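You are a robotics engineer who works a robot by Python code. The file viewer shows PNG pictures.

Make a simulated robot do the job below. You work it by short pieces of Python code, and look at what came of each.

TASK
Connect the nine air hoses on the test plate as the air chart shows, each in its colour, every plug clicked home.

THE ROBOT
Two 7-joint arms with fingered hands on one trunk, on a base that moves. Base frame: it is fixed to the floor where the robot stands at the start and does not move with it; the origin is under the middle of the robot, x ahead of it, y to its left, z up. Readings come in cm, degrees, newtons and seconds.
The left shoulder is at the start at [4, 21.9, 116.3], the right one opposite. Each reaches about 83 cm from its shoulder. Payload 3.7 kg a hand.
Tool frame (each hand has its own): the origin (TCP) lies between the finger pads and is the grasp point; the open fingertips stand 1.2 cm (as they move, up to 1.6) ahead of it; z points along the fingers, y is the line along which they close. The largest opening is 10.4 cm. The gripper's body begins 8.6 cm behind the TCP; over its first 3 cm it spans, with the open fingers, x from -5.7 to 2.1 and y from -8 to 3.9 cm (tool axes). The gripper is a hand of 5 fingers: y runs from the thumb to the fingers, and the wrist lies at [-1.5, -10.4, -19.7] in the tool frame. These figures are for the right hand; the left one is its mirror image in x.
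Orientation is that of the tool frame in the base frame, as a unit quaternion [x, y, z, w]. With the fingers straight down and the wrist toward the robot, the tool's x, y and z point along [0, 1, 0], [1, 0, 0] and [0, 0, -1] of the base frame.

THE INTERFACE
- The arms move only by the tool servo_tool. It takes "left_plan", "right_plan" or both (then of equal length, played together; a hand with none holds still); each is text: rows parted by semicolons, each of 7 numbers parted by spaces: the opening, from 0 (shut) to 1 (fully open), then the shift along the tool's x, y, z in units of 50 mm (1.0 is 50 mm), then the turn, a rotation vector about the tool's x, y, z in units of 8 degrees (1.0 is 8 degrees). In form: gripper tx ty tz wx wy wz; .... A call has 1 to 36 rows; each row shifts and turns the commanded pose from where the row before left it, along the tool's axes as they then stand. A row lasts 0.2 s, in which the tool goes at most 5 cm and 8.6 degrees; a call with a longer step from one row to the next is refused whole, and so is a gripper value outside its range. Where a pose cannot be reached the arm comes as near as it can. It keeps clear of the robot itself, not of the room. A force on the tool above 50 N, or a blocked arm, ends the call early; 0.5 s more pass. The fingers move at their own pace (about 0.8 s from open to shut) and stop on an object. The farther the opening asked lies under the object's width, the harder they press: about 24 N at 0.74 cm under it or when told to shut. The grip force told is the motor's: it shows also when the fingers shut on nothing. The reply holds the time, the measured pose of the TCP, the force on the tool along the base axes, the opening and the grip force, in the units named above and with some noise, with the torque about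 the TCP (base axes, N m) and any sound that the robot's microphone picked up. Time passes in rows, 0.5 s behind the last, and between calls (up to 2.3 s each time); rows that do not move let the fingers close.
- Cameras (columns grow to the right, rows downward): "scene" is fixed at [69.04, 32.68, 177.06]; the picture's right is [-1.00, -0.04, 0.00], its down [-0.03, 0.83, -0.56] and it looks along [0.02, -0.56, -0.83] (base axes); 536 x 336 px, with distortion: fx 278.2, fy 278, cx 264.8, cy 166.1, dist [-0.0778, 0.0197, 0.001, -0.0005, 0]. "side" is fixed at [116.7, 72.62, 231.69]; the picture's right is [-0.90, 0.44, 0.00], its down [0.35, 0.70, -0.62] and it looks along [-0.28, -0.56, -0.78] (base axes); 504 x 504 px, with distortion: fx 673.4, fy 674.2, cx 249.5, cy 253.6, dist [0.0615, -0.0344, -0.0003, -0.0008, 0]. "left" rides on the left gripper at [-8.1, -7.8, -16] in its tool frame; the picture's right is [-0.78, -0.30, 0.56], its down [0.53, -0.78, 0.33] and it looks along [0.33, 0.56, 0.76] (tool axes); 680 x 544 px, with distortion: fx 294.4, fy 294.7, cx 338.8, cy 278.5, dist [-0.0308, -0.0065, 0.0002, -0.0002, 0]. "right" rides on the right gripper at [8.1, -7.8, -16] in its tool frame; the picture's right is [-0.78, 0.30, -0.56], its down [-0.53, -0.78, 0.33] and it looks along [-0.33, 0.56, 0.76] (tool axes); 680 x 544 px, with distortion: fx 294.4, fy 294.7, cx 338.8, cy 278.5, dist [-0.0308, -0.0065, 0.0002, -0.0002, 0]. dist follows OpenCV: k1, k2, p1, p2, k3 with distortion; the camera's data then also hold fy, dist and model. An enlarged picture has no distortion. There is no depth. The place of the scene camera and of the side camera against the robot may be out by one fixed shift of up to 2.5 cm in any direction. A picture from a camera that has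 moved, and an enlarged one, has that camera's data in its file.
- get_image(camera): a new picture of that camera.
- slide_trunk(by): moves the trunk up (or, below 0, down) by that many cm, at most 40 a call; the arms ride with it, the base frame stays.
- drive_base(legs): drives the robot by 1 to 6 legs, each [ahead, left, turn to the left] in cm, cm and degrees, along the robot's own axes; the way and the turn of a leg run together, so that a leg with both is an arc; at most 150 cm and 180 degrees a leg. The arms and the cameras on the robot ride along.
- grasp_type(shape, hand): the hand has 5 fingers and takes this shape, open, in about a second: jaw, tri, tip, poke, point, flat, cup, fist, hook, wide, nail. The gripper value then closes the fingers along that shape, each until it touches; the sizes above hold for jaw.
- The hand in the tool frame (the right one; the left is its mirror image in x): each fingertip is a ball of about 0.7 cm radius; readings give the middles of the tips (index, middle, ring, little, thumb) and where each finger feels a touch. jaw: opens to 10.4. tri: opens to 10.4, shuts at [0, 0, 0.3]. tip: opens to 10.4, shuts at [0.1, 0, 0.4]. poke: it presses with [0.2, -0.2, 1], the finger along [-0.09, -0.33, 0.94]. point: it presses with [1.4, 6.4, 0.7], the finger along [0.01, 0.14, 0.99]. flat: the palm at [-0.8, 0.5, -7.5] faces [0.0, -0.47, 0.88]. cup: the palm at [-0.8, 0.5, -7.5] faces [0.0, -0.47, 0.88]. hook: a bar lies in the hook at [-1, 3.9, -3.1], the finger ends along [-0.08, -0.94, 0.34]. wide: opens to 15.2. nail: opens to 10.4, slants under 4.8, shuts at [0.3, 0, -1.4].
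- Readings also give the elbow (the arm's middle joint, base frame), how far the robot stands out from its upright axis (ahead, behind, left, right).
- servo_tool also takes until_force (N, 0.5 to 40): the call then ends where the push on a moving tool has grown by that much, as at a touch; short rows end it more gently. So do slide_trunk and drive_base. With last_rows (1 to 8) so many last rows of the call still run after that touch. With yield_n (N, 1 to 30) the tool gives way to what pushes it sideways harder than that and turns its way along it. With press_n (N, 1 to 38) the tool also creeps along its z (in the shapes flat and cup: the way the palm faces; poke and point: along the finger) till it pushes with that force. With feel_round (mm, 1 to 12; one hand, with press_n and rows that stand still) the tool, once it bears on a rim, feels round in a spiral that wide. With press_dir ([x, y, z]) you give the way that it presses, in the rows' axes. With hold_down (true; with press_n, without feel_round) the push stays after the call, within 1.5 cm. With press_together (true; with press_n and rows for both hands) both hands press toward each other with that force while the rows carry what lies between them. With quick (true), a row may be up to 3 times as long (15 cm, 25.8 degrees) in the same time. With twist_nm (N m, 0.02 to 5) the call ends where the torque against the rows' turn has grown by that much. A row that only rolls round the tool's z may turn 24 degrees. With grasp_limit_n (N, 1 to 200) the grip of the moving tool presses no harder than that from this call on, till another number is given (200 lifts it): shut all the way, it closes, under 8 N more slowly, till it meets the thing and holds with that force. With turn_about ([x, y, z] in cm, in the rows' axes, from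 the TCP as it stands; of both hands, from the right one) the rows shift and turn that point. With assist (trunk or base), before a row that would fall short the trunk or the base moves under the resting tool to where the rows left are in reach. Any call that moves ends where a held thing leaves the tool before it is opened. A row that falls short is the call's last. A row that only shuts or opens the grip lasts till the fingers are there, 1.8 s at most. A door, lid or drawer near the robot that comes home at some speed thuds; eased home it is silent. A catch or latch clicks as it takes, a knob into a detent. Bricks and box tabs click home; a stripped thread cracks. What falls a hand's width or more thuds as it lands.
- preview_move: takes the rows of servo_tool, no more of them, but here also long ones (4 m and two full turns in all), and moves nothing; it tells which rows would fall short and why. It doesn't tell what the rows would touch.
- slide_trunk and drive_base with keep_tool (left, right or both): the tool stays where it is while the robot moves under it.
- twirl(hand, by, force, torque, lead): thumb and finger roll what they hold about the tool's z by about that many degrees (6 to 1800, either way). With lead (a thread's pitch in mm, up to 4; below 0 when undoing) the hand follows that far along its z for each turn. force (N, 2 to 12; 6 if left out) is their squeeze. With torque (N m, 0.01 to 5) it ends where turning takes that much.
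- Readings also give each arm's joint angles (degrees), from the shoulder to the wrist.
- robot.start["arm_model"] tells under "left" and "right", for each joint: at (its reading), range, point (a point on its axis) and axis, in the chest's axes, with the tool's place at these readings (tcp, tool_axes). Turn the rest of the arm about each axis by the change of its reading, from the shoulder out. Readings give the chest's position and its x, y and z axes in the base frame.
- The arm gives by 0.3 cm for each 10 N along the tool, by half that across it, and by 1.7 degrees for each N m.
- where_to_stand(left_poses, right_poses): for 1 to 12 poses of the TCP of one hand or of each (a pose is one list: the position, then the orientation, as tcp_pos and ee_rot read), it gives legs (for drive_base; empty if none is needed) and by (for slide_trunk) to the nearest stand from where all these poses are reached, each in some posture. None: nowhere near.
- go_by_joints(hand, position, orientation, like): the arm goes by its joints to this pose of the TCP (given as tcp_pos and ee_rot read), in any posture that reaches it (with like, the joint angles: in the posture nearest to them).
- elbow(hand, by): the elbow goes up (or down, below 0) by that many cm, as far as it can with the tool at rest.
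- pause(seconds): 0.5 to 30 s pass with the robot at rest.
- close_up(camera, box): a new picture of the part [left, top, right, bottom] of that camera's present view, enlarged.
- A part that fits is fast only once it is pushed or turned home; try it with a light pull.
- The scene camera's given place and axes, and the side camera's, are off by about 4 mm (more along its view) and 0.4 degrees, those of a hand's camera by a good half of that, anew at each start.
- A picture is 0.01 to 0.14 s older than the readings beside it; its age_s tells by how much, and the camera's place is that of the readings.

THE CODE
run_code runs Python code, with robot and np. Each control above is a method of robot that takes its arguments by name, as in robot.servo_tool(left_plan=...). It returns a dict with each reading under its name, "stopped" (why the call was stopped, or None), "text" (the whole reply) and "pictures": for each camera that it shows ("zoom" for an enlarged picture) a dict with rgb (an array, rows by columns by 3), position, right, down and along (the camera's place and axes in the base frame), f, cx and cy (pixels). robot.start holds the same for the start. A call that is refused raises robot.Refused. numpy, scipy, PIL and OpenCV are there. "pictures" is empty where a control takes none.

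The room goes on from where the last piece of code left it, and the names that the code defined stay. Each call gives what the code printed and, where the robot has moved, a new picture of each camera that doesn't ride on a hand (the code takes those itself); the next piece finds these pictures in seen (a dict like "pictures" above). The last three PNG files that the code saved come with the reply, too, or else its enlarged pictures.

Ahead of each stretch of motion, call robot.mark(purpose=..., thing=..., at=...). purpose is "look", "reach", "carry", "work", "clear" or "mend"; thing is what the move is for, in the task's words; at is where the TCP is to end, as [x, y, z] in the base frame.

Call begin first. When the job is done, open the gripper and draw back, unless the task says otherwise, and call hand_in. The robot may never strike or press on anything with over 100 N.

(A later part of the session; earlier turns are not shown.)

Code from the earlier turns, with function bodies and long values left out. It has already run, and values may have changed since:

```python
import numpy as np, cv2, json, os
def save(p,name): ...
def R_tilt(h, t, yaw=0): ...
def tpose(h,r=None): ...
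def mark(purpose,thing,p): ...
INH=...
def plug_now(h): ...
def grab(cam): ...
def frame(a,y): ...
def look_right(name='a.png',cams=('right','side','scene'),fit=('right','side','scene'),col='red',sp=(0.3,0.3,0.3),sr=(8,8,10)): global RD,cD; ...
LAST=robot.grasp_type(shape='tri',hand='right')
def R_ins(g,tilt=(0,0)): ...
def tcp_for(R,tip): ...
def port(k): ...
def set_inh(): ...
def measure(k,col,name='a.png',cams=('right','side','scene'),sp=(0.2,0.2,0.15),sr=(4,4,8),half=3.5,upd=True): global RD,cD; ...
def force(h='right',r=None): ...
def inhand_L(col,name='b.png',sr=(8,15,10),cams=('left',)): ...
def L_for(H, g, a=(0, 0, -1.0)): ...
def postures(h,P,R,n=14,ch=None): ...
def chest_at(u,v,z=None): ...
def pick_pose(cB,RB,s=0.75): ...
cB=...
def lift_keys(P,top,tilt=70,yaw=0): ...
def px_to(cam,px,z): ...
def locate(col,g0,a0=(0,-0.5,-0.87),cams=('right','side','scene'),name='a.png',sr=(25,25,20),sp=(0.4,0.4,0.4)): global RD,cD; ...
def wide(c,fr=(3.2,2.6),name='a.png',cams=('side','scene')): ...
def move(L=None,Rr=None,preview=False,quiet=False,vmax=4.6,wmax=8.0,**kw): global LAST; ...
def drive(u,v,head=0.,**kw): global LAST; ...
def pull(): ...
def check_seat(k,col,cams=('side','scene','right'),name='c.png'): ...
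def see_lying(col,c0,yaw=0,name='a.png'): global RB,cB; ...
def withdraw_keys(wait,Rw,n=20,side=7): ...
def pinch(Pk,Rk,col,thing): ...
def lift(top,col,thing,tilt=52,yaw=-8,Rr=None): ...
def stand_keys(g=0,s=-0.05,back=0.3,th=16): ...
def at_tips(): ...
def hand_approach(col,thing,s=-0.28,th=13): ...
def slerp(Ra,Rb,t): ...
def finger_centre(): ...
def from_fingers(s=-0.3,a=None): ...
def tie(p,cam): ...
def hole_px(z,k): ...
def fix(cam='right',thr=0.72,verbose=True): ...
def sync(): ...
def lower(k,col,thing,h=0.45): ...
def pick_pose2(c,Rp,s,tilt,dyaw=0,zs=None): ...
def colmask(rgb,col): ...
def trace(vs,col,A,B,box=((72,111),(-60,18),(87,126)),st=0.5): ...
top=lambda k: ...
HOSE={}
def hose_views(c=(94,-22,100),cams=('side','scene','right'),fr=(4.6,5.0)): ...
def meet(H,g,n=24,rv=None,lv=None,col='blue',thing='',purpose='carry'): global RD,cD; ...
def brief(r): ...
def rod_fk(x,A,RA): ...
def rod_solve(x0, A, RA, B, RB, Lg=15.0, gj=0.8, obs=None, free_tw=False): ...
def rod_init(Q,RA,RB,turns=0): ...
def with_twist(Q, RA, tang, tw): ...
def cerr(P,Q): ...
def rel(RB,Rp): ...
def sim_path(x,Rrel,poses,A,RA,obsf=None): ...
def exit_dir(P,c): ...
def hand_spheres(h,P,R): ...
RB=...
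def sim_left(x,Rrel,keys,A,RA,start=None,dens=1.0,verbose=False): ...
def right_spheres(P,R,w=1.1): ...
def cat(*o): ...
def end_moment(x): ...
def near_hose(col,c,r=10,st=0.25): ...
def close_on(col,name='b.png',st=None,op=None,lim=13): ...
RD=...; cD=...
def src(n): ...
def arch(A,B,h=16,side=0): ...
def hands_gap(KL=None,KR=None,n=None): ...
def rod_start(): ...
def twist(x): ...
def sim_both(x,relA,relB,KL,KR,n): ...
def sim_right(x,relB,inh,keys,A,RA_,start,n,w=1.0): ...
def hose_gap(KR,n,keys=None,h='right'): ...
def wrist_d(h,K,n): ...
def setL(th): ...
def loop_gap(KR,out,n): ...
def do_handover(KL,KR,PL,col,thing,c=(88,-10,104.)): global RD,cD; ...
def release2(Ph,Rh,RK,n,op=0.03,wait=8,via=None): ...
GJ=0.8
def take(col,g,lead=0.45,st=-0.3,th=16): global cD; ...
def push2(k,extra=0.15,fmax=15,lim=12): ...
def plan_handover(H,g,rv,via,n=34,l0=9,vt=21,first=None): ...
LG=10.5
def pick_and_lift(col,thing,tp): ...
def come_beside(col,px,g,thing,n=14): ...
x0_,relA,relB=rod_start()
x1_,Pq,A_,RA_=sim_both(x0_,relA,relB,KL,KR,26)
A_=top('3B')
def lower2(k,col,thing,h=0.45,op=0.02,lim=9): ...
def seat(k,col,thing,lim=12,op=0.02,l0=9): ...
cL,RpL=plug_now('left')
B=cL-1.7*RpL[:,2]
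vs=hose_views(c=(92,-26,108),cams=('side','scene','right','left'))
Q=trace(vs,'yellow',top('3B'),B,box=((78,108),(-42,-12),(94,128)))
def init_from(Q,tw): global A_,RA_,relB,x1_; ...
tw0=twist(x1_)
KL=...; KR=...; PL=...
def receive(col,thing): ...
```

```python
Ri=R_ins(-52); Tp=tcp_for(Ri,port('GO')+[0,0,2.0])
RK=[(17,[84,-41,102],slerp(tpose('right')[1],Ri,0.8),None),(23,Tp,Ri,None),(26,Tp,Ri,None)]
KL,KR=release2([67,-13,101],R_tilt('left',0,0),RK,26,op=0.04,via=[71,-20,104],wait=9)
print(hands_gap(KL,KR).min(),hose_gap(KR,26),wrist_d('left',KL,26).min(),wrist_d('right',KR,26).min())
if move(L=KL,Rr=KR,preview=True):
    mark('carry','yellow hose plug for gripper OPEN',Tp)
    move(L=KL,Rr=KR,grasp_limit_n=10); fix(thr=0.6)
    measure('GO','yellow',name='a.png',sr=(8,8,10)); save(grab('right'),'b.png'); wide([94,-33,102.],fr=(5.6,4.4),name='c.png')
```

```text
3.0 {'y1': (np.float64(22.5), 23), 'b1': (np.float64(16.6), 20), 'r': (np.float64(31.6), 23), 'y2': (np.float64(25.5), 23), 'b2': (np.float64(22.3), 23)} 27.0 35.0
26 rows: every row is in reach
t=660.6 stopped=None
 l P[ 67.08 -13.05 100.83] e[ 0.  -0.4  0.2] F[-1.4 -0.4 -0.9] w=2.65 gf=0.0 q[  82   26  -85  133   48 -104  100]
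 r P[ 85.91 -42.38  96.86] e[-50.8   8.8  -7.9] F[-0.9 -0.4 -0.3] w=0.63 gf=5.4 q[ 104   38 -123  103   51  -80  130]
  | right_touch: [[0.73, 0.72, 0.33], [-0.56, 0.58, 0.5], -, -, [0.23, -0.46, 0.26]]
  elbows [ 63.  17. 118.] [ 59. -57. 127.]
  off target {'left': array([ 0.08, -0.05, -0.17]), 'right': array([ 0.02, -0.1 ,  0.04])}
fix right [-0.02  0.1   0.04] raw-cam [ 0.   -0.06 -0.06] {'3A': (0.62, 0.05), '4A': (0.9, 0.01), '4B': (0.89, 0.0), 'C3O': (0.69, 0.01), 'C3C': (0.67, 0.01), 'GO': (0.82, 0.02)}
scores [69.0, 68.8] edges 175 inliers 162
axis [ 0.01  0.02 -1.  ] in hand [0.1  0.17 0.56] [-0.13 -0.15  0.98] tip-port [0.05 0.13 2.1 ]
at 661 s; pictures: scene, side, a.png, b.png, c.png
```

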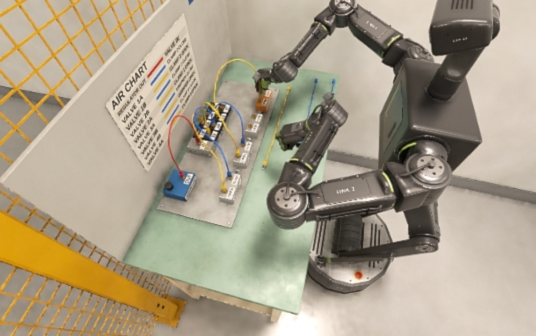

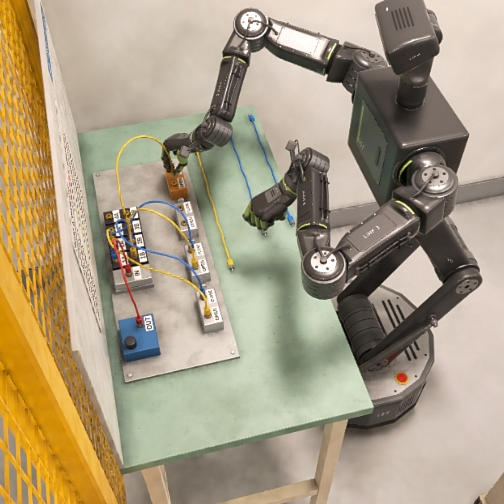

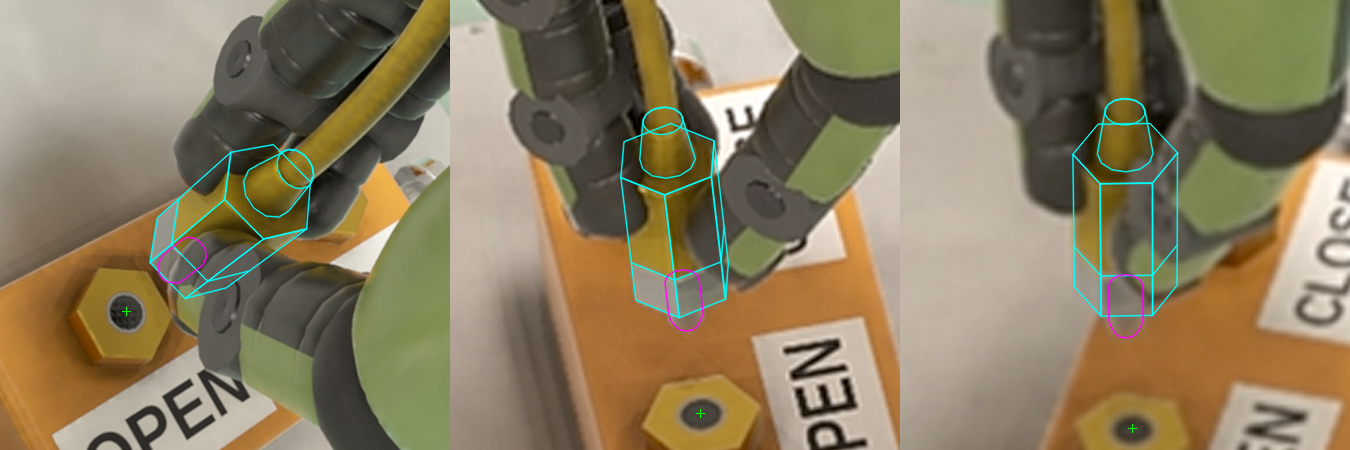

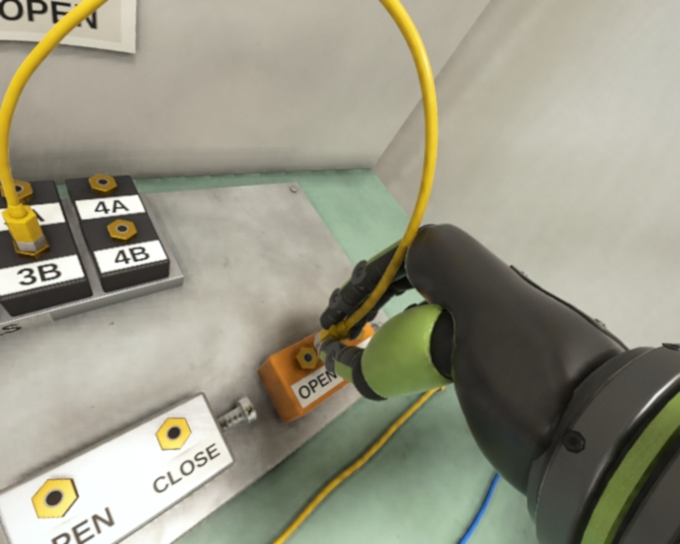

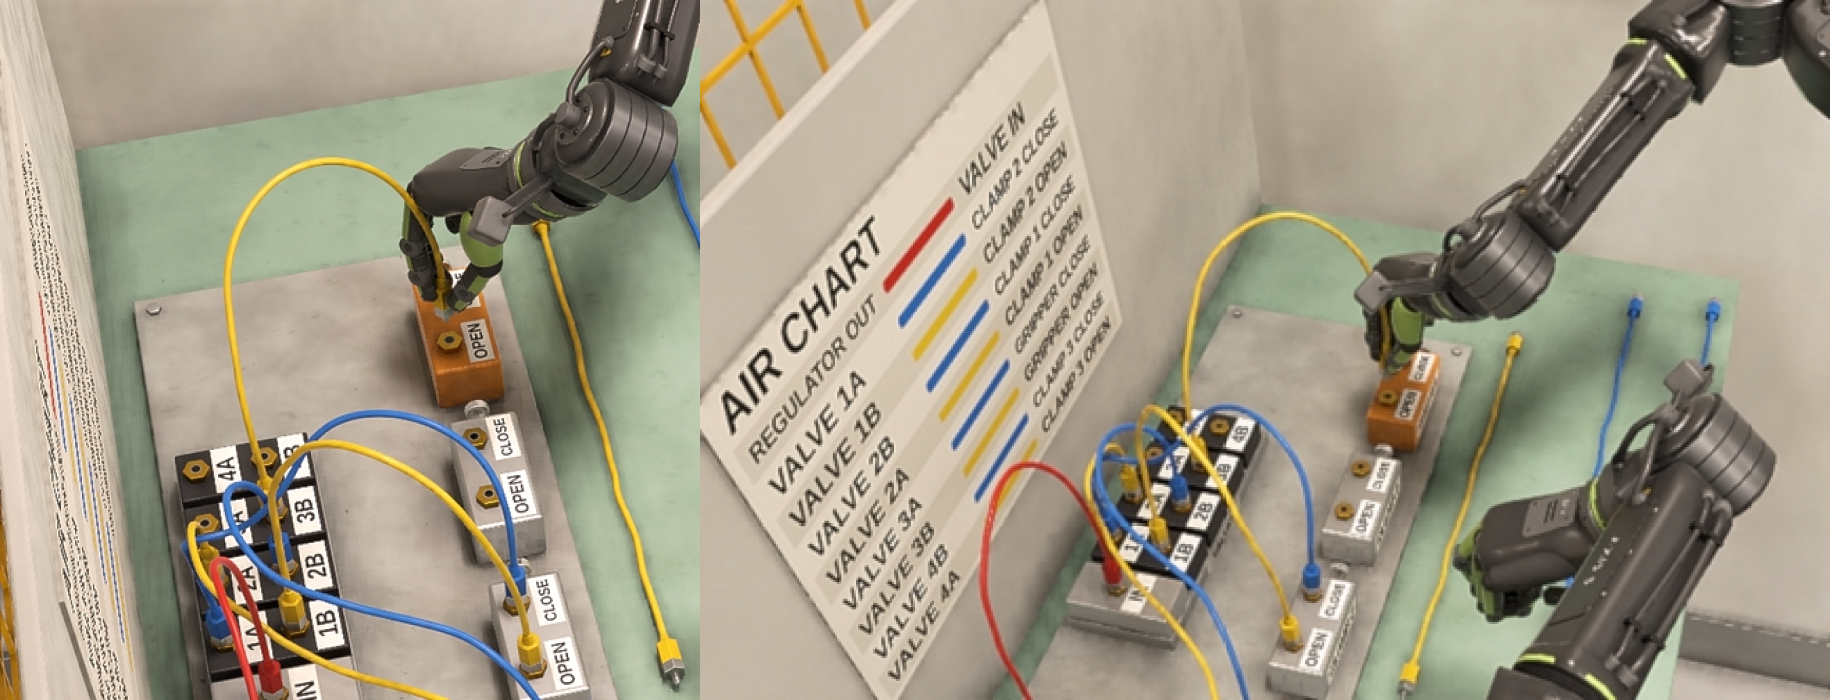

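```python
seat('GO','yellow','yellow hose plug into gripper OPEN',op=0.04)
```

```text
fix right [0.1  0.07 0.06] raw-cam [-0.08 -0.02  0.  ] {'4A': (0.9, 0.02), '4B': (0.89, 0.01), 'C3O': (0.69, 0.01), 'C3C': (0.68, 0.01), 'GO': (0.6, 0.03)}
scores [64.3, 64.2] edges 166 inliers 147
axis [-0.  0. -1.] in hand [0.06 0.21 0.63] [-0.13 -0.15  0.98] tip-port [ 0.11 -0.11  0.33]
grip 0.63 5.2 [ 0.76  0.71  0.28 -0.92  1.03  0.42  0.11 -1.09  0.26]
err [ 0.11 -0.11  0.33] [-0.42 -0.91 -1.2 ]
t=664.7 stopped=None
 l P[ 67.09 -12.96 100.88] e[-0.  -0.3  0.2] F[ 0.1 -0.3  0.3] w=2.65 gf=0.0 q[  82   26  -85  133   48 -104  100]
 r P[ 85.87 -42.27  93.69] e[-50.5   8.   -9.3] F[-2.  -0.6 12.3] w=0.44 gf=12.0 q[  99   36 -124  101   47  -80  132]
  | right_touch: [[0.8, 0.57, 0.27], [-0.65, 0.6, 0.71], -, -, [0.05, -0.26, 0.27]]
  | heard: snap
  elbows [ 63.  17. 118.] [ 60. -56. 126.]
  off target {'right': array([0.13, 0.03, 0.77])}
[ 0.87  0.55  0.42 -0.96  0.93  0.47  0.06 -0.73  0.16]
snap True
pull [-1.12  2.72  0.07] moved [-0.1  -0.19  0.12] w 0.35 []
scores [49.7, 49.4] edges 117 inliers 97
axis [ 0.01  0.04 -1.  ] in hand [0.07 0.32 0.66] [-0.1  -0.18  0.98] tip-port [ 0.02 -0.13 -1.07]
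at 666 s; pictures: scene, side, a.png, b.png, c.png
```

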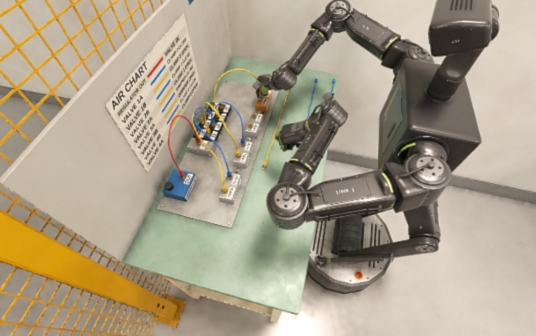

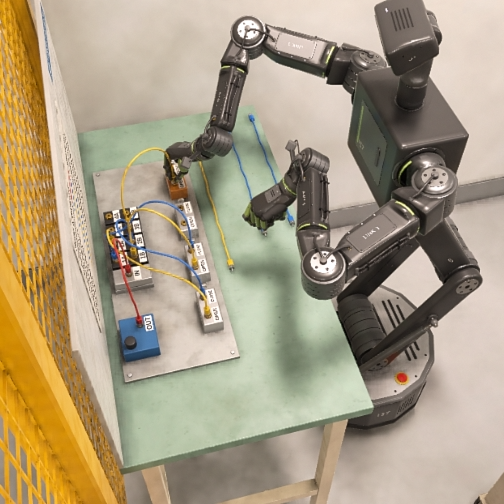

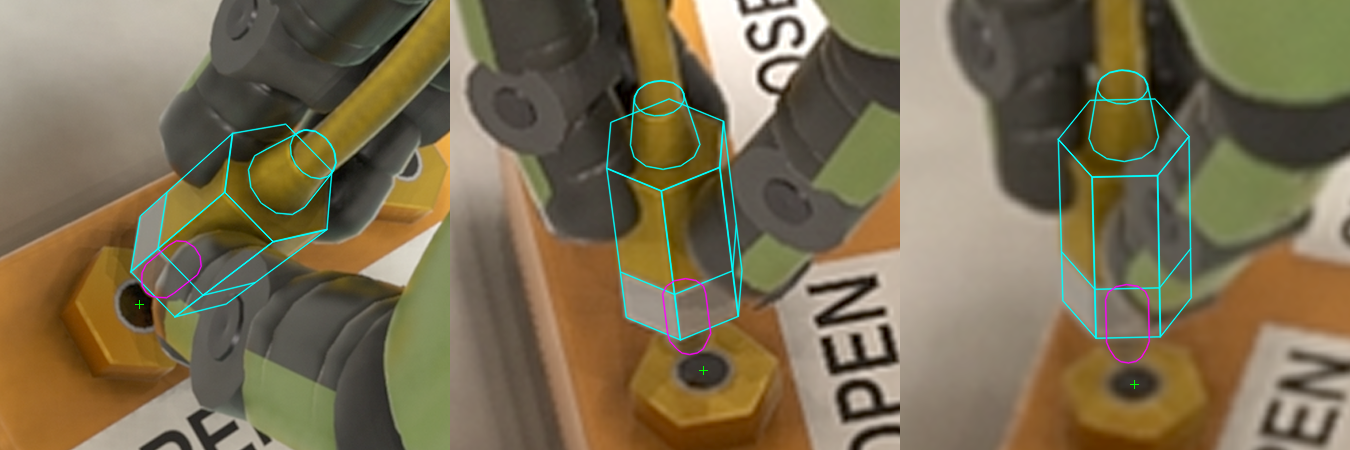

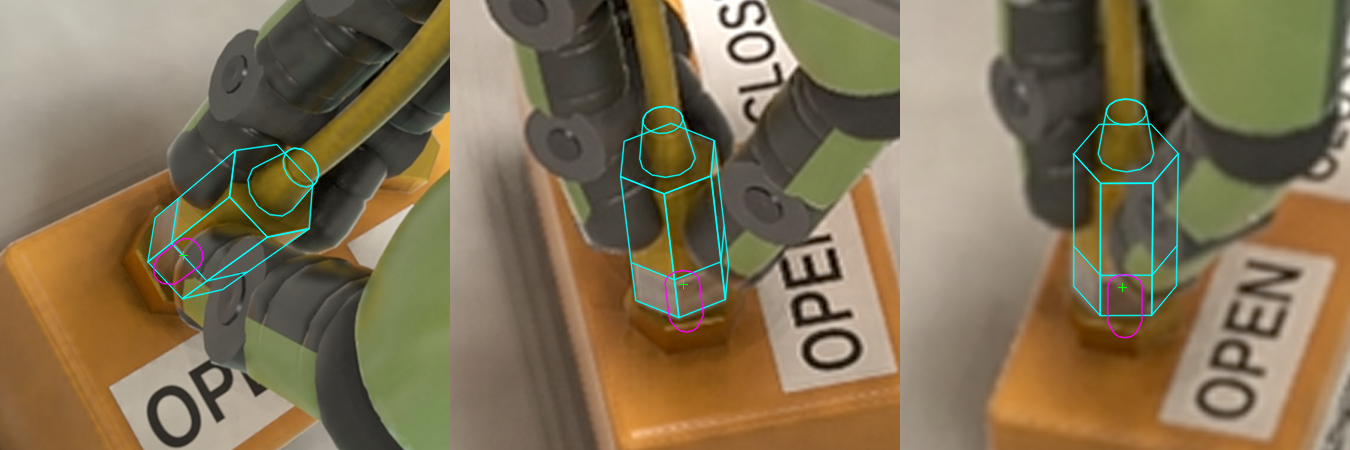

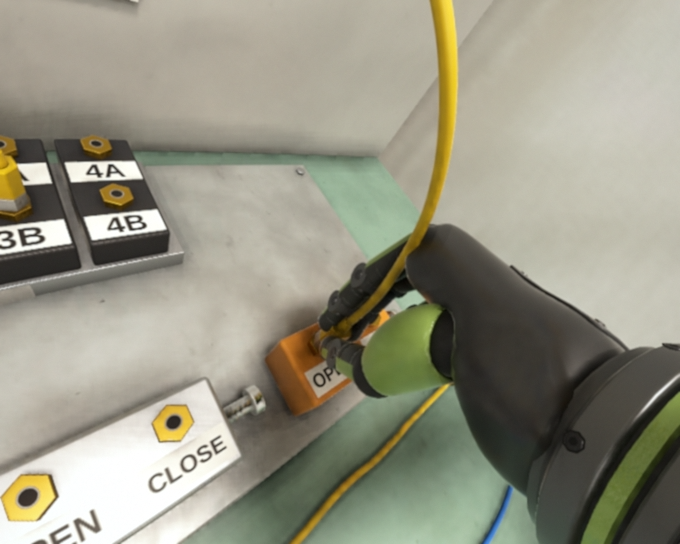

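```python
K=withdraw_keys([71.5,-38,102],R_tilt('right',0,0),n=20,side=6)
print(hands_gap(None,K).min(),wrist_d('right',K,20).min())
if move(Rr=K,preview=True):
    mark('clear','yellow hose plug in gripper OPEN',K[-1][1]); move(Rr=K)
    wide([94,-33,100.],fr=(5.6,4.4),name='a.png'); check_seat('GO','yellow',name='b.png')
    vs=hose_views(c=(94,-32,100)); HOSE['y3']=trace(vs,'yellow',top('3B'),top('GO'),box=((78,111),(-55,-22),(92,116)))
Rk=R_tilt('left',0,0)
for bu,bv in((32.5,-27),(32.5,-25),(33,-29),(32,-29)):
    ch=chest_at(bu,bv); o=[]
    tests=[('left',[64.8,-22.4,85.4],Rk),('left',[65,-17,110],R_tilt('left',40,-8)),('left',[67,-11,131.3],R_tilt('left',52,-8)),('right',[66.5,-25,89],R_tilt('right',14,-15)),('right',port('3A')+[0,0,2.5],R_tilt('right',-10,5)),('right',[105.8,-38,98],R_tilt('right',-10,5)),
           ('left',[85,-15,122],R_tilt('left',28,8)),('left',)+L_for([80,-42,107],-52),('right',[80,-42,107],R_tilt('right',-12,-52)),('right',port('GC')+[0,0,2.3],R_tilt('right',-10,-55))]
    for h,p,r_ in tests:
        s=postures(h,np.array(p,float),r_,n=5,ch=ch); o.append(s[0][0] if s else None)
    print(bu,bv,o)
```

```text
5.6 28.0
22 rows: every row is in reach
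t=671.3 stopped=None
 l P[ 67.09 -13.03 100.87] e[-0.  -0.2  0.2] F[-0.2 -0.2 -0.2] w=2.65 gf=0.1 q[  82   26  -85  133   49 -104  100]
 r P[ 71.63 -38.08 102.26] e[-0.1 -0.3 -0.3] F[-0.   0.2  0.6] w=2.62 gf=0.0 q[ 118   60 -122  135   57  -67   83]
  elbows [ 63.  17. 118.] [ 49. -65. 129.]
  off target {'right': array([ 0.13, -0.08,  0.26])}
scores [79.5, 79.5] edges 252 inliers 174
GO tip-port [ 0.02 -0.14 -1.  ]
yellow len 41.5 [[101, -29, 95], [101, -30, 98], [101, -30, 102], [101, -31, 105], [99, -33, 107], [98, -35, 110], [95, -37, 110], [92, -39, 110], [90, -40, 108], [88, -42, 105], [87, -42, 102], [86, -42, 99], [86, -42, 95]]
32.5 -27 [12, 10, 7, 14, None, 28, 17, 20, 18, 19]
32.5 -25 [11, 13, 7, 14, None, 29, 17, 17, 18, 21]
33 -29 [10, 6, 6, 13, None, 30, 17, 22, 18, 18]
32 -29 [12, 8, 6, 14, None, 19, 18, 22, 19, 19]
at 671 s; pictures: scene, side, a.png, b.png
```

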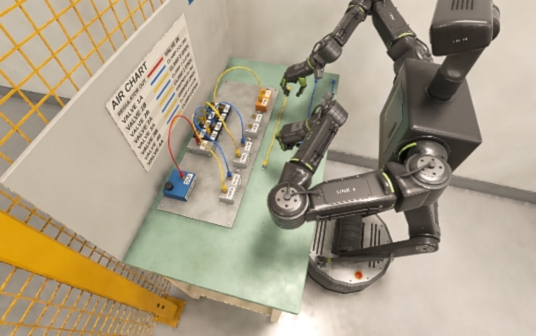

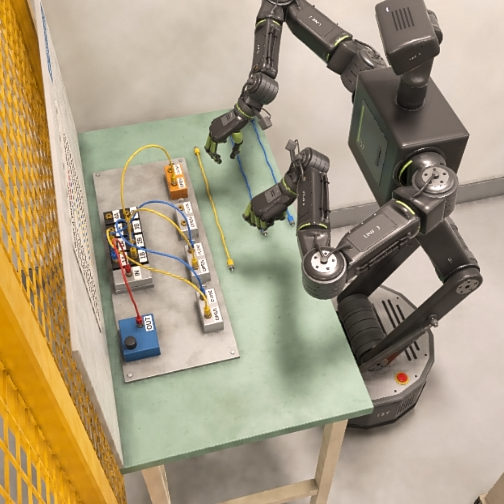

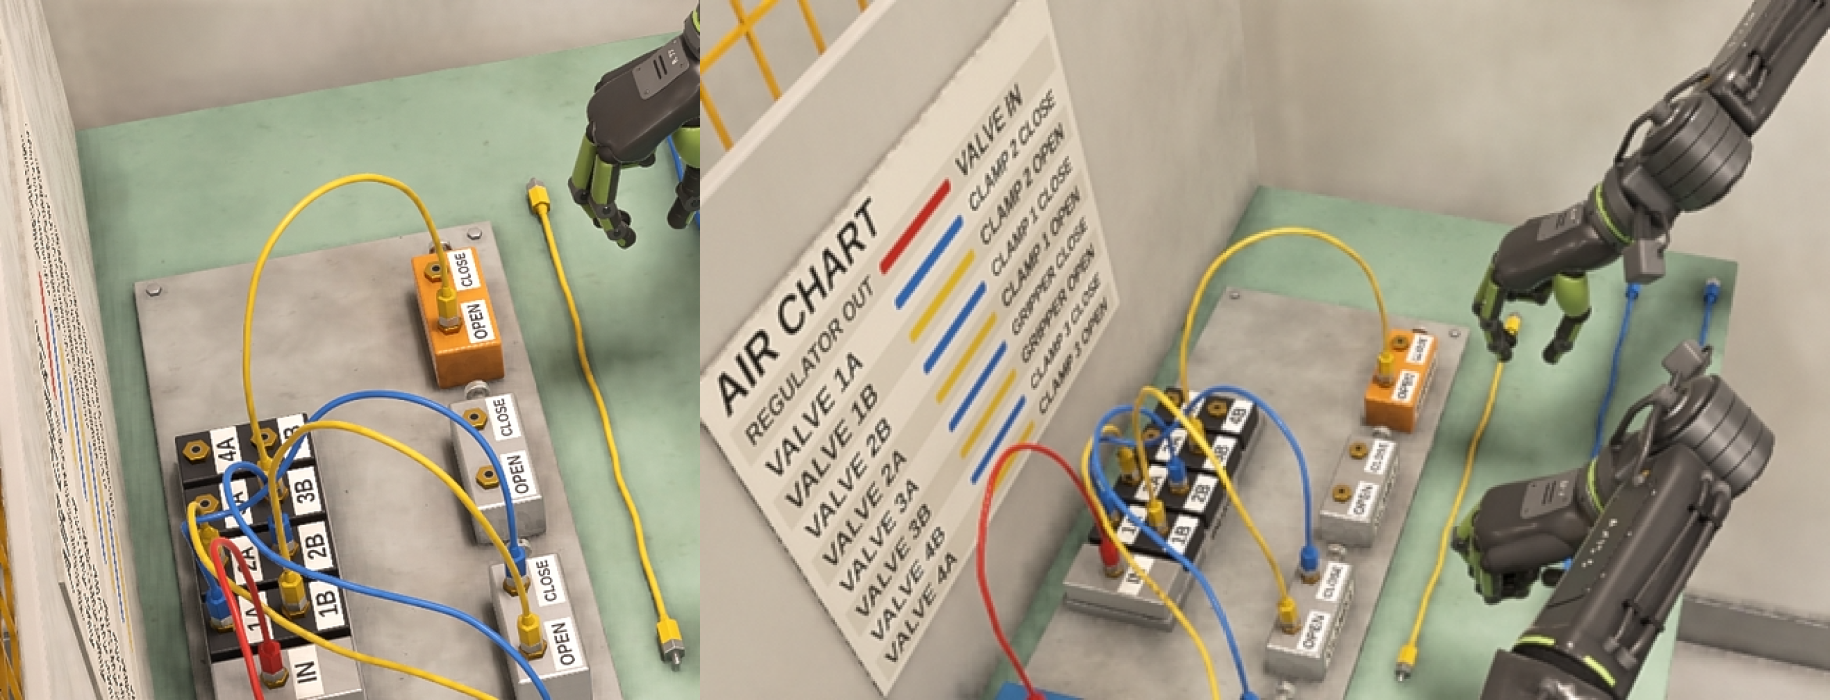

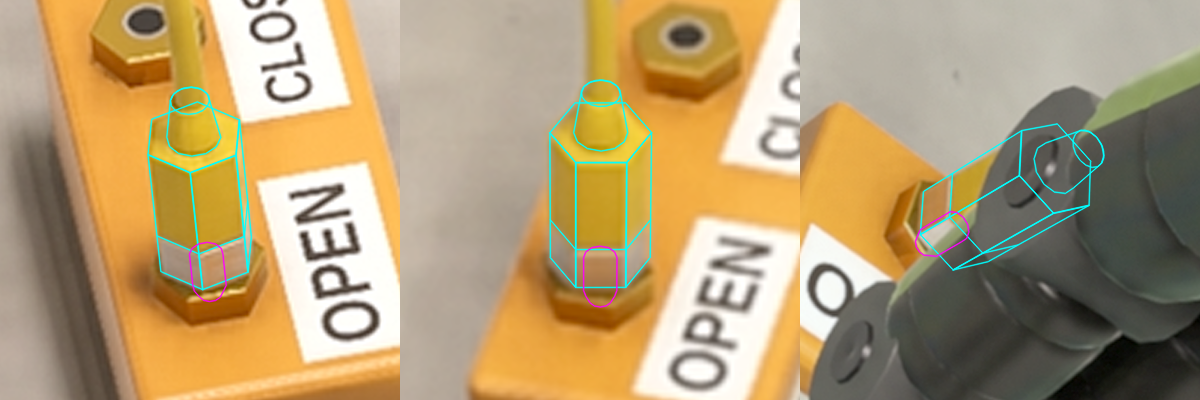

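```python
mark('reach','blue hose for valve 3A',[64.8,-22.4,85.3]); drive(33.8,-25)
see_lying('blue',(64.8,-23.5),0,name='c.png')
Pk,Rk=pick_pose(cB,RB,s=0.85); print(Pk,Rk[:,1])
K=[(10,[Pk[0],Pk[1],91.5],Rk,0.25)]
if move(L=K,preview=True):
    move(L=K); see_lying('blue',cB[:2],0,name='a.png'); save(grab('left'),'b.png')
    Pk,Rk=pick_pose(cB,RB,s=0.85); print(Pk)
```

```text
base (array([ 33.76, -24.98,   0.  ]), -12.5) [28.02, -31.85, 121.77]
t=673.0 stopped=None
 l P[ 71.28 -21.23 100.85] e[-0.1 -0.2  0.2] F[-0.8  0.3 -0.2] w=2.65 gf=0.0 q[  82   26  -85  133   49 -104  100]
 r P[ 75.74 -46.32 102.25] e[-0.3 -0.1 -0.2] F[ 0.7 -0.  -0.9] w=2.87 gf=0.0 q[ 118   60 -122  135   57  -67   83]
  elbows [ 67.   9. 118.] [ 53. -73. 129.]
scores [120.9, 120.8] edges 209 inliers 169
[ 64.79 -23.07  86.65] [ 0.    1.   -0.02]
[ 64.8  -21.97  86.  ] [ 1. -0.  0.]
10 rows: every row is in reach
t=675.2 stopped=None
 l P[ 64.74 -21.96  91.43] e[-0.2 -0.3  0.2] F[0.6 0.2 0.3] w=2.65 gf=0.0 q[  73   21 -103  138   32 -106  114]
 r P[ 75.69 -46.21 102.25] e[-0.3 -0.2 -0.3] F[ 0.1 -0.2  0.6] w=2.87 gf=0.1 q[ 118   60 -122  135   57  -67   83]
  elbows [ 67.   6. 112.] [ 53. -74. 129.]
  off target {'left': array([-0.06,  0.01, -0.07])}
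scores [88.3, 88.3] edges 225 inliers 208
[ 64.7  -23.31  86.65] [ 0.01  1.   -0.  ]
[ 64.71 -22.21  86.  ]
at 675 s; pictures: scene, side, c.png, a.png, b.png
```

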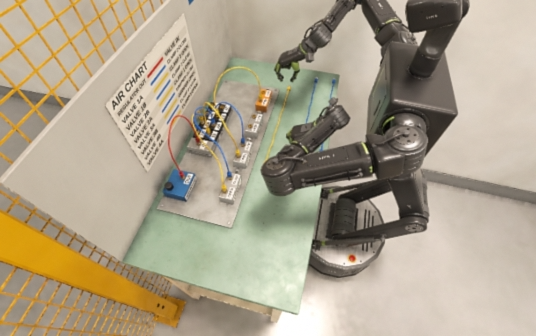

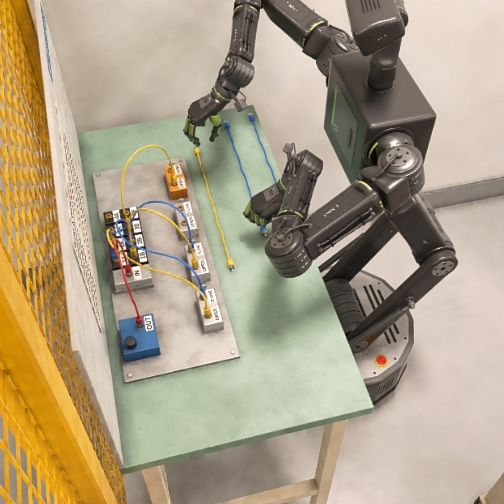

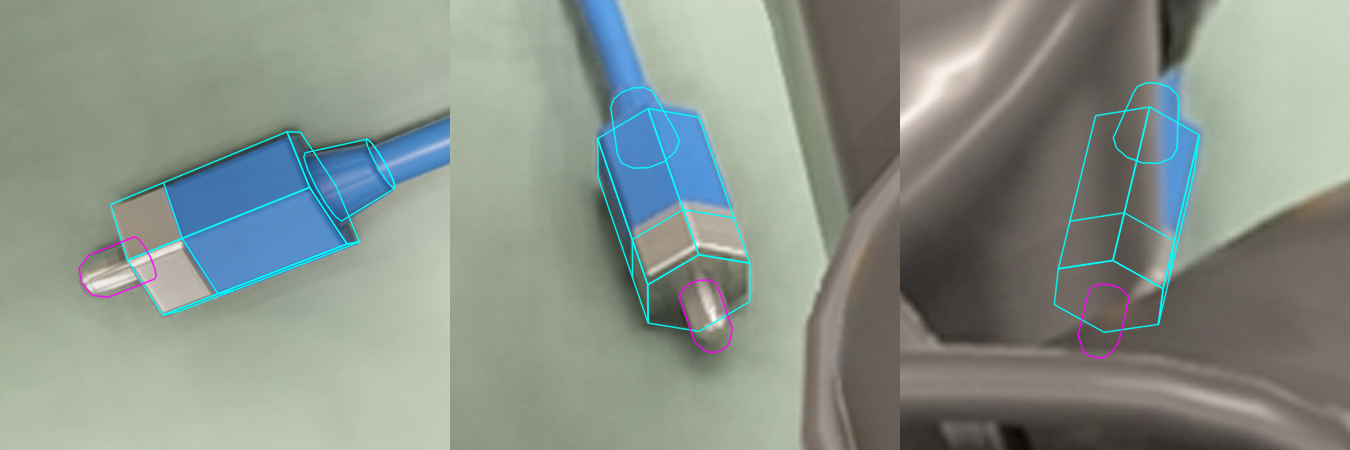

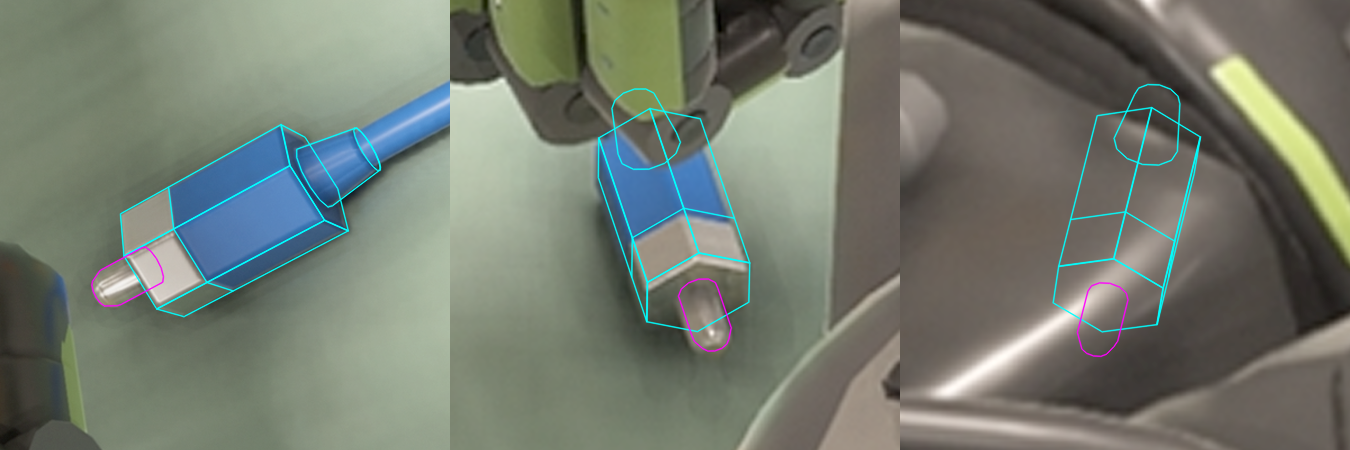

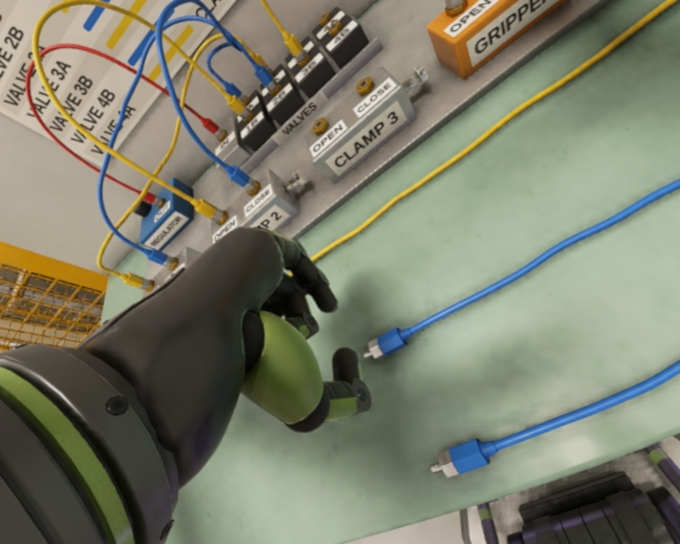

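```python
def pick_and_lift(col,thing,tp):
    K=[(7,Pk+[0,0,0.7],Rk,0.25)]
    if not move(L=K,preview=True): return
    move(L=K,quiet=True); print(tpose('left')[0],force('left'))
    pinch(Pk,Rk,col,thing); c=INH['left'][0]; a=INH['left'][1][:,2]
    if 0.8<LAST['left_grip_width']<1.35 and abs(c[0]+1.2)<0.35 and abs(c[2]+1.3)<0.35 and a[0]>0.97:
        P,R=tpose('left'); K=lift_keys(P,tp,52,-8); g=hands_gap(K).min(); print('gap',g,wrist_d('left',K,28).min())
        if g>3: return lift(tp,col,thing)
pick_and_lift('blue','blue hose for valve 3A',[68.5,-11,131.1]); wide([67,-26,92.],fr=(7,5.5),name='c.png')
```

```text
7 rows: every row is in reach
[ 64.78 -22.22  86.8 ] [-0.06  0.29  0.2 ]
[ 64.73 -22.26  85.27] [ 0.45 -0.21  1.5 ] stopped in row 4 (left hand): the force on the tool changed by as much as was asked; the commanded pose now lies on the row's line, as far along as the tool got
[ 64.72 -22.27  85.26] w 0.96 14.2 [-0.39  0.94 -1.48 -0.3  -1.43 -1.52]
scores [46.0, 45.9] edges 84 inliers 81
left in hand [-1.05 -0.01 -1.38] theta 90.4 swivel 0.8 axis [0.03 1.   0.01]
gap 8.4 26.0
28 rows: every row is in reach
t=686.7 stopped=None
 l P[ 68.42 -10.88 131.32] e[-7.8 51.8 -0.4] F[-0.2  0.3  0.1] w=0.74 gf=23.9 q[ 155   18 -103  116   98 -110   53]
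 r P[ 75.69 -46.2  102.24] e[-0.2 -0.2 -0.3] F[-0.1 -0.2 -0.1] w=2.87 gf=0.1 q[ 118   60 -122  135   57  -67   83]
  | left_touch: [[-0.32, 0.53, -1.41], -, -, -, [-0.26, -0.76, -1.45]]
  elbows [ 51.   5. 149.] [ 54. -73. 129.]
  off target {'left': array([-0.08,  0.12,  0.22])}
[-0.44  1.03 -1.45 -0.23 -1.37 -1.55]
scores [45.5, 45.5] edges 88 inliers 86
left in hand [-1.04  0.   -1.31] theta 92.0 swivel 3.5 axis [0.14 0.57 0.81]
at 687 s; pictures: scene, side, a.png, b.png, c.png
```

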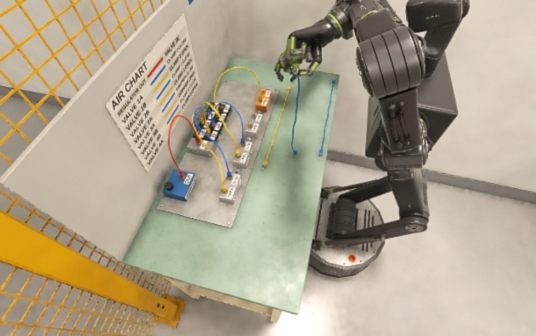

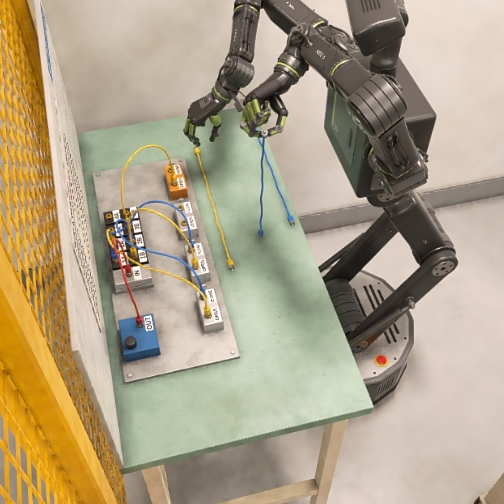

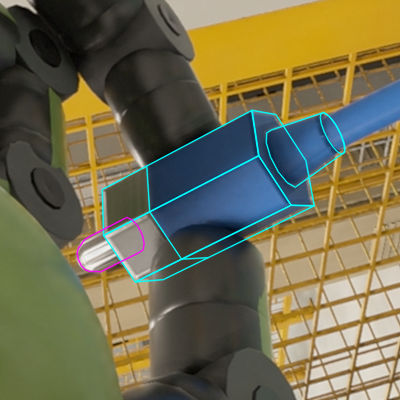

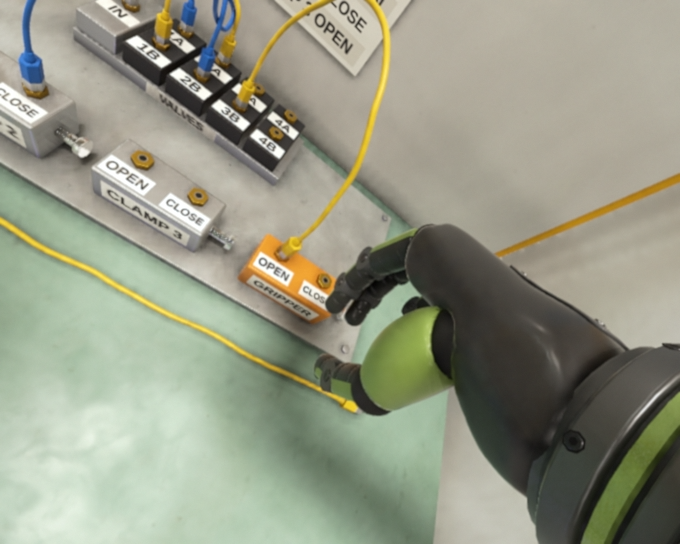

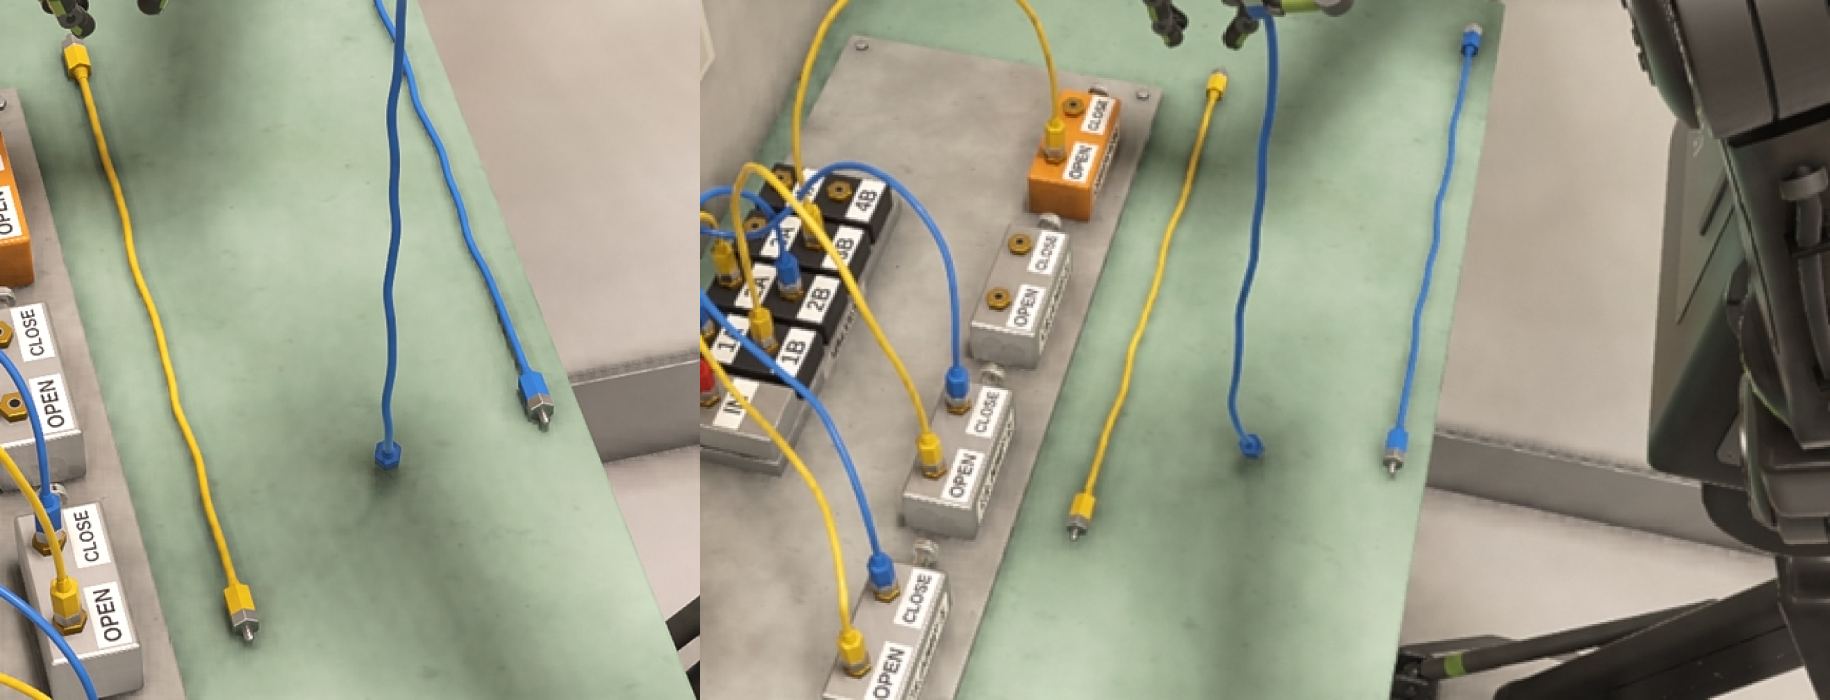

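```python
g0=px_to('side',(261,232),88.4); print(g0)
locate('blue',g0,(-0.2,-0.4,-0.9),cams=('side','scene'),name='c.png',sr=(25,25,20),sp=(0.5,0.5,0.3));
cL,RpL=plug_now('left'); vs=hose_views(c=(66,-20,105),cams=('side','scene','left')); Q=trace(vs,'blue',cD-1.7*RD[:,2],cL-1.7*RpL[:,2],box=((58,76),(-32,-8),(88,132)))
```

```text
[ 66.07 -20.89  88.4 ]
scores [53.2, 52.7] edges 40 inliers 36
plug [ 66.18 -20.73  88.33] [-0.13 -0.5  -0.86] in hand [25.48 -9.67 13.77] [-0.49 -0.13  0.86] tips in plug frame [array([-20.94,  21.88,  -0.96]), array([-22.32,  22.58,   0.01]), array([-23.28,  18.49,   0.02])]
blue len 41.5 [[66, -20, 90], [67, -18, 93], [67, -17, 96], [67, -17, 99], [68, -16, 103], [68, -16, 106], [68, -16, 110], [68, -16, 113], [68, -16, 117], [68, -16, 120], [68, -16, 124], [68, -15, 127], [68, -14, 130]]
at 687 s; pictures: c.png
```

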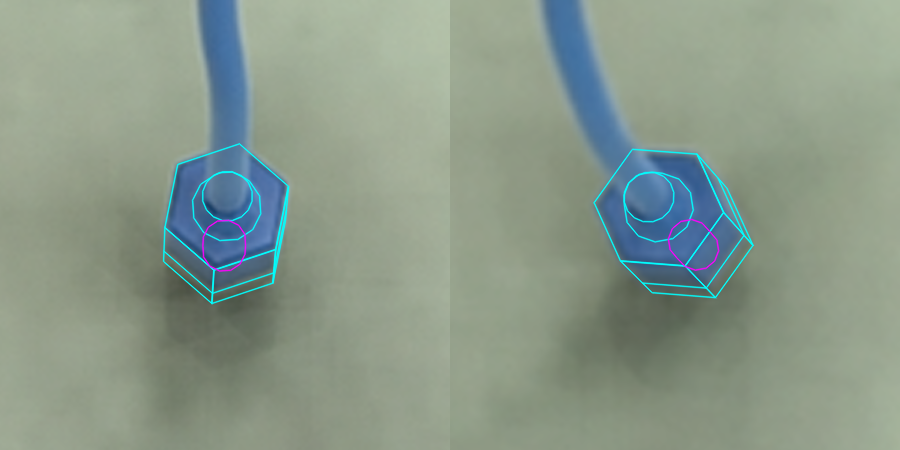

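```python
T,RR,K=stand_keys(-15,s=-0.25,back=0.25); print(T,RR[:,2])
K1=[(15,T-RD[:,2]*4.5-RR[:,0]*4.0,RR,0.25)]; P,R=tpose('left'); KL=[(10,P+[0.3,5,-0.4],R,None),(15,P+[0.3,5,-0.4],R,None)]; print(hands_gap(KL,K1).min(),wrist_d('right',K1,15).min())
if move(L=KL,Rr=K1,preview=True):
    mark('reach','blue hose for valve 3A, far plug',T); move(L=KL,Rr=K1); look_right(col='blue',name='a.png',sp=(0.5,0.6,0.4),sr=(12,12,15)); save(grab('right'),'b.png')
```

```text
[ 66.14 -20.49  88.89] [-0.07 -0.25 -0.97]
11.3 26.0
15 rows: every row is in reach
t=690.8 stopped=None
 l P[ 68.72  -5.71 130.87] e[-8.  51.7 -0.3] F[ 0.7 -0.3 -1.2] w=0.71 gf=23.6 q[ 156   27 -105  123   96 -109   51]
 r P[ 65.67 -21.96  93.71] e[-15.1 -14.8   0.2] F[-0.2 -0.6 -0.3] w=2.87 gf=0.0 q[  90   -7 -107  113   66 -111  130]
  | left_touch: [[-0.38, 0.57, -1.44], -, -, -, [-0.33, -0.89, -1.43]]
  elbows [ 50.  10. 148.] [ 69. -41. 121.]
  off target {'left': array([ 0.  ,  0.18, -0.06]), 'right': array([-0.07,  0.03, -0.08])}
scores [91.1, 90.6] edges 117 inliers 110
plug [ 66.16 -20.33  88.15] [-0.1  -0.49 -0.87] in hand [3.07 0.07 4.94] [-0.26  0.03  0.97] tips in plug frame [array([-2.98,  2.43, -3.76]), array([-4.71,  2.57, -3.21]), array([-4.31, -1.58, -3.69])]
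at 691 s; pictures: scene, side, a.png, b.png
```

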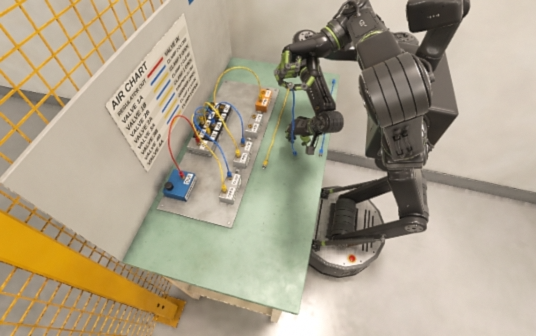

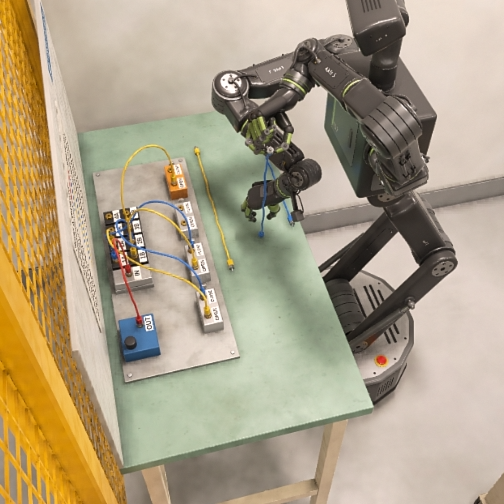

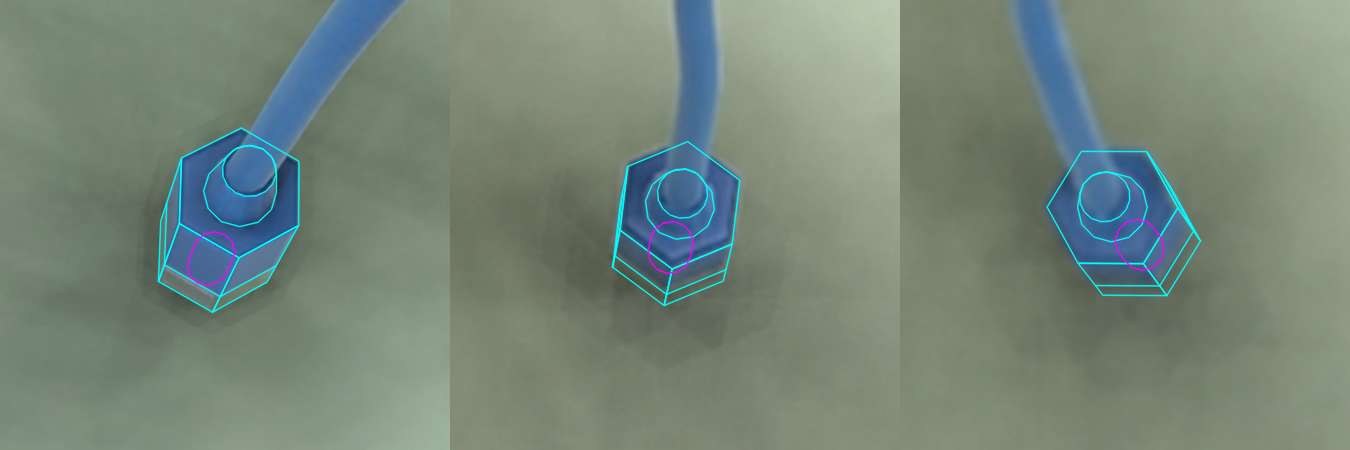

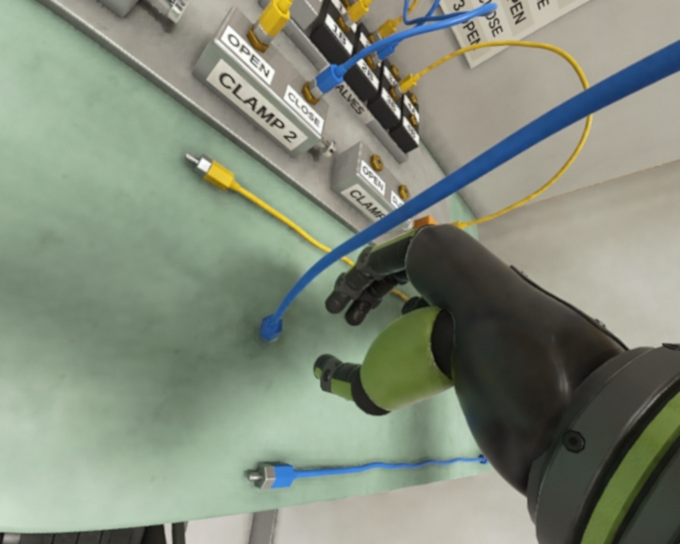

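```python
def take(col,g,lead=0.4,st=-0.3,th=16,lim=10):
    global cD
    d=-RD[:,2].copy(); d[2]=0; d/=np.linalg.norm(d); cD=cD+d*lead
    T,RR,K=stand_keys(g,s=-0.2,back=0.08,th=th); K=[(4,)+K[1][1:],(8,)+K[2][1:]]
    move(Rr=K,quiet=True); look_right(col=col,name='a.png'); q,s=at_tips()
    if abs(q[0])<0.55 and abs(q[1]-0.15)<0.45:
        close_on(col,name='b.png',st=st,op=0.04,lim=lim); set_inh(); return True
take('blue',-15)
```

```text
scores [85.7, 85.6] edges 99 inliers 82
plug [ 66.3  -19.69  88.18] [-0.11 -0.54 -0.83] in hand [ 0.23 -0.01  0.55] [-0.33 -0.    0.94] tips in plug frame [array([ 0.83,  1.68, -0.34]), array([-0.86,  2.06,  0.27]), array([-0.51, -1.84, -0.11])]
at tips [ 0.3  -0.01] s -0.20 axis [-0.33 -0.    0.94]
at tips [ 0.3  -0.01] s -0.20 axis [-0.33 -0.    0.94]
t=695.1 stopped=None
 l P[ 68.71  -5.7  130.84] e[-8.  51.7 -0.3] F[ 0.1 -0.  -0.5] w=0.71 gf=23.6 q[ 156   27 -105  122   96 -109   50]
 r P[ 66.2  -19.46  88.77] e[-14.3 -14.1  -1.8] F[0.4 0.1 0. ] w=0.92 gf=7.0 q[  76   -9 -107  105   51 -115  124]
  | left_touch: [[-0.26, 0.51, -1.36], -, -, -, [-0.26, -0.94, -1.34]]
  | right_touch: [[0.62, 0.58, 0.3], [-0.51, 0.76, 0.48], -, -, [-0.06, -0.55, 0.29]]
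  elbows [ 50.  10. 148.] [ 68. -40. 114.]
  off target {'right': array([-0.  ,  0.  , -0.01])}
no ports
scores [48.2, 48.0] edges 91 inliers 72
plug [ 66.43 -19.8   88.22] [-0.1  -0.48 -0.87] in hand [-0.13  0.28  0.6 ] [-0.26 -0.01  0.97] tips in plug frame [array([ 1.06,  0.75, -0.47]), array([-0.69,  0.93, -0.09]), array([ 0.03, -1.49, -0.27])]
at tips [-0.07  0.28] s -0.25 axis [-0.26 -0.01  0.97]
[ 1.    1.06  0.42 -0.8   1.2   0.34  0.   -1.2   0.34]
at 695 s; pictures: scene, side, a.png, b.png
```

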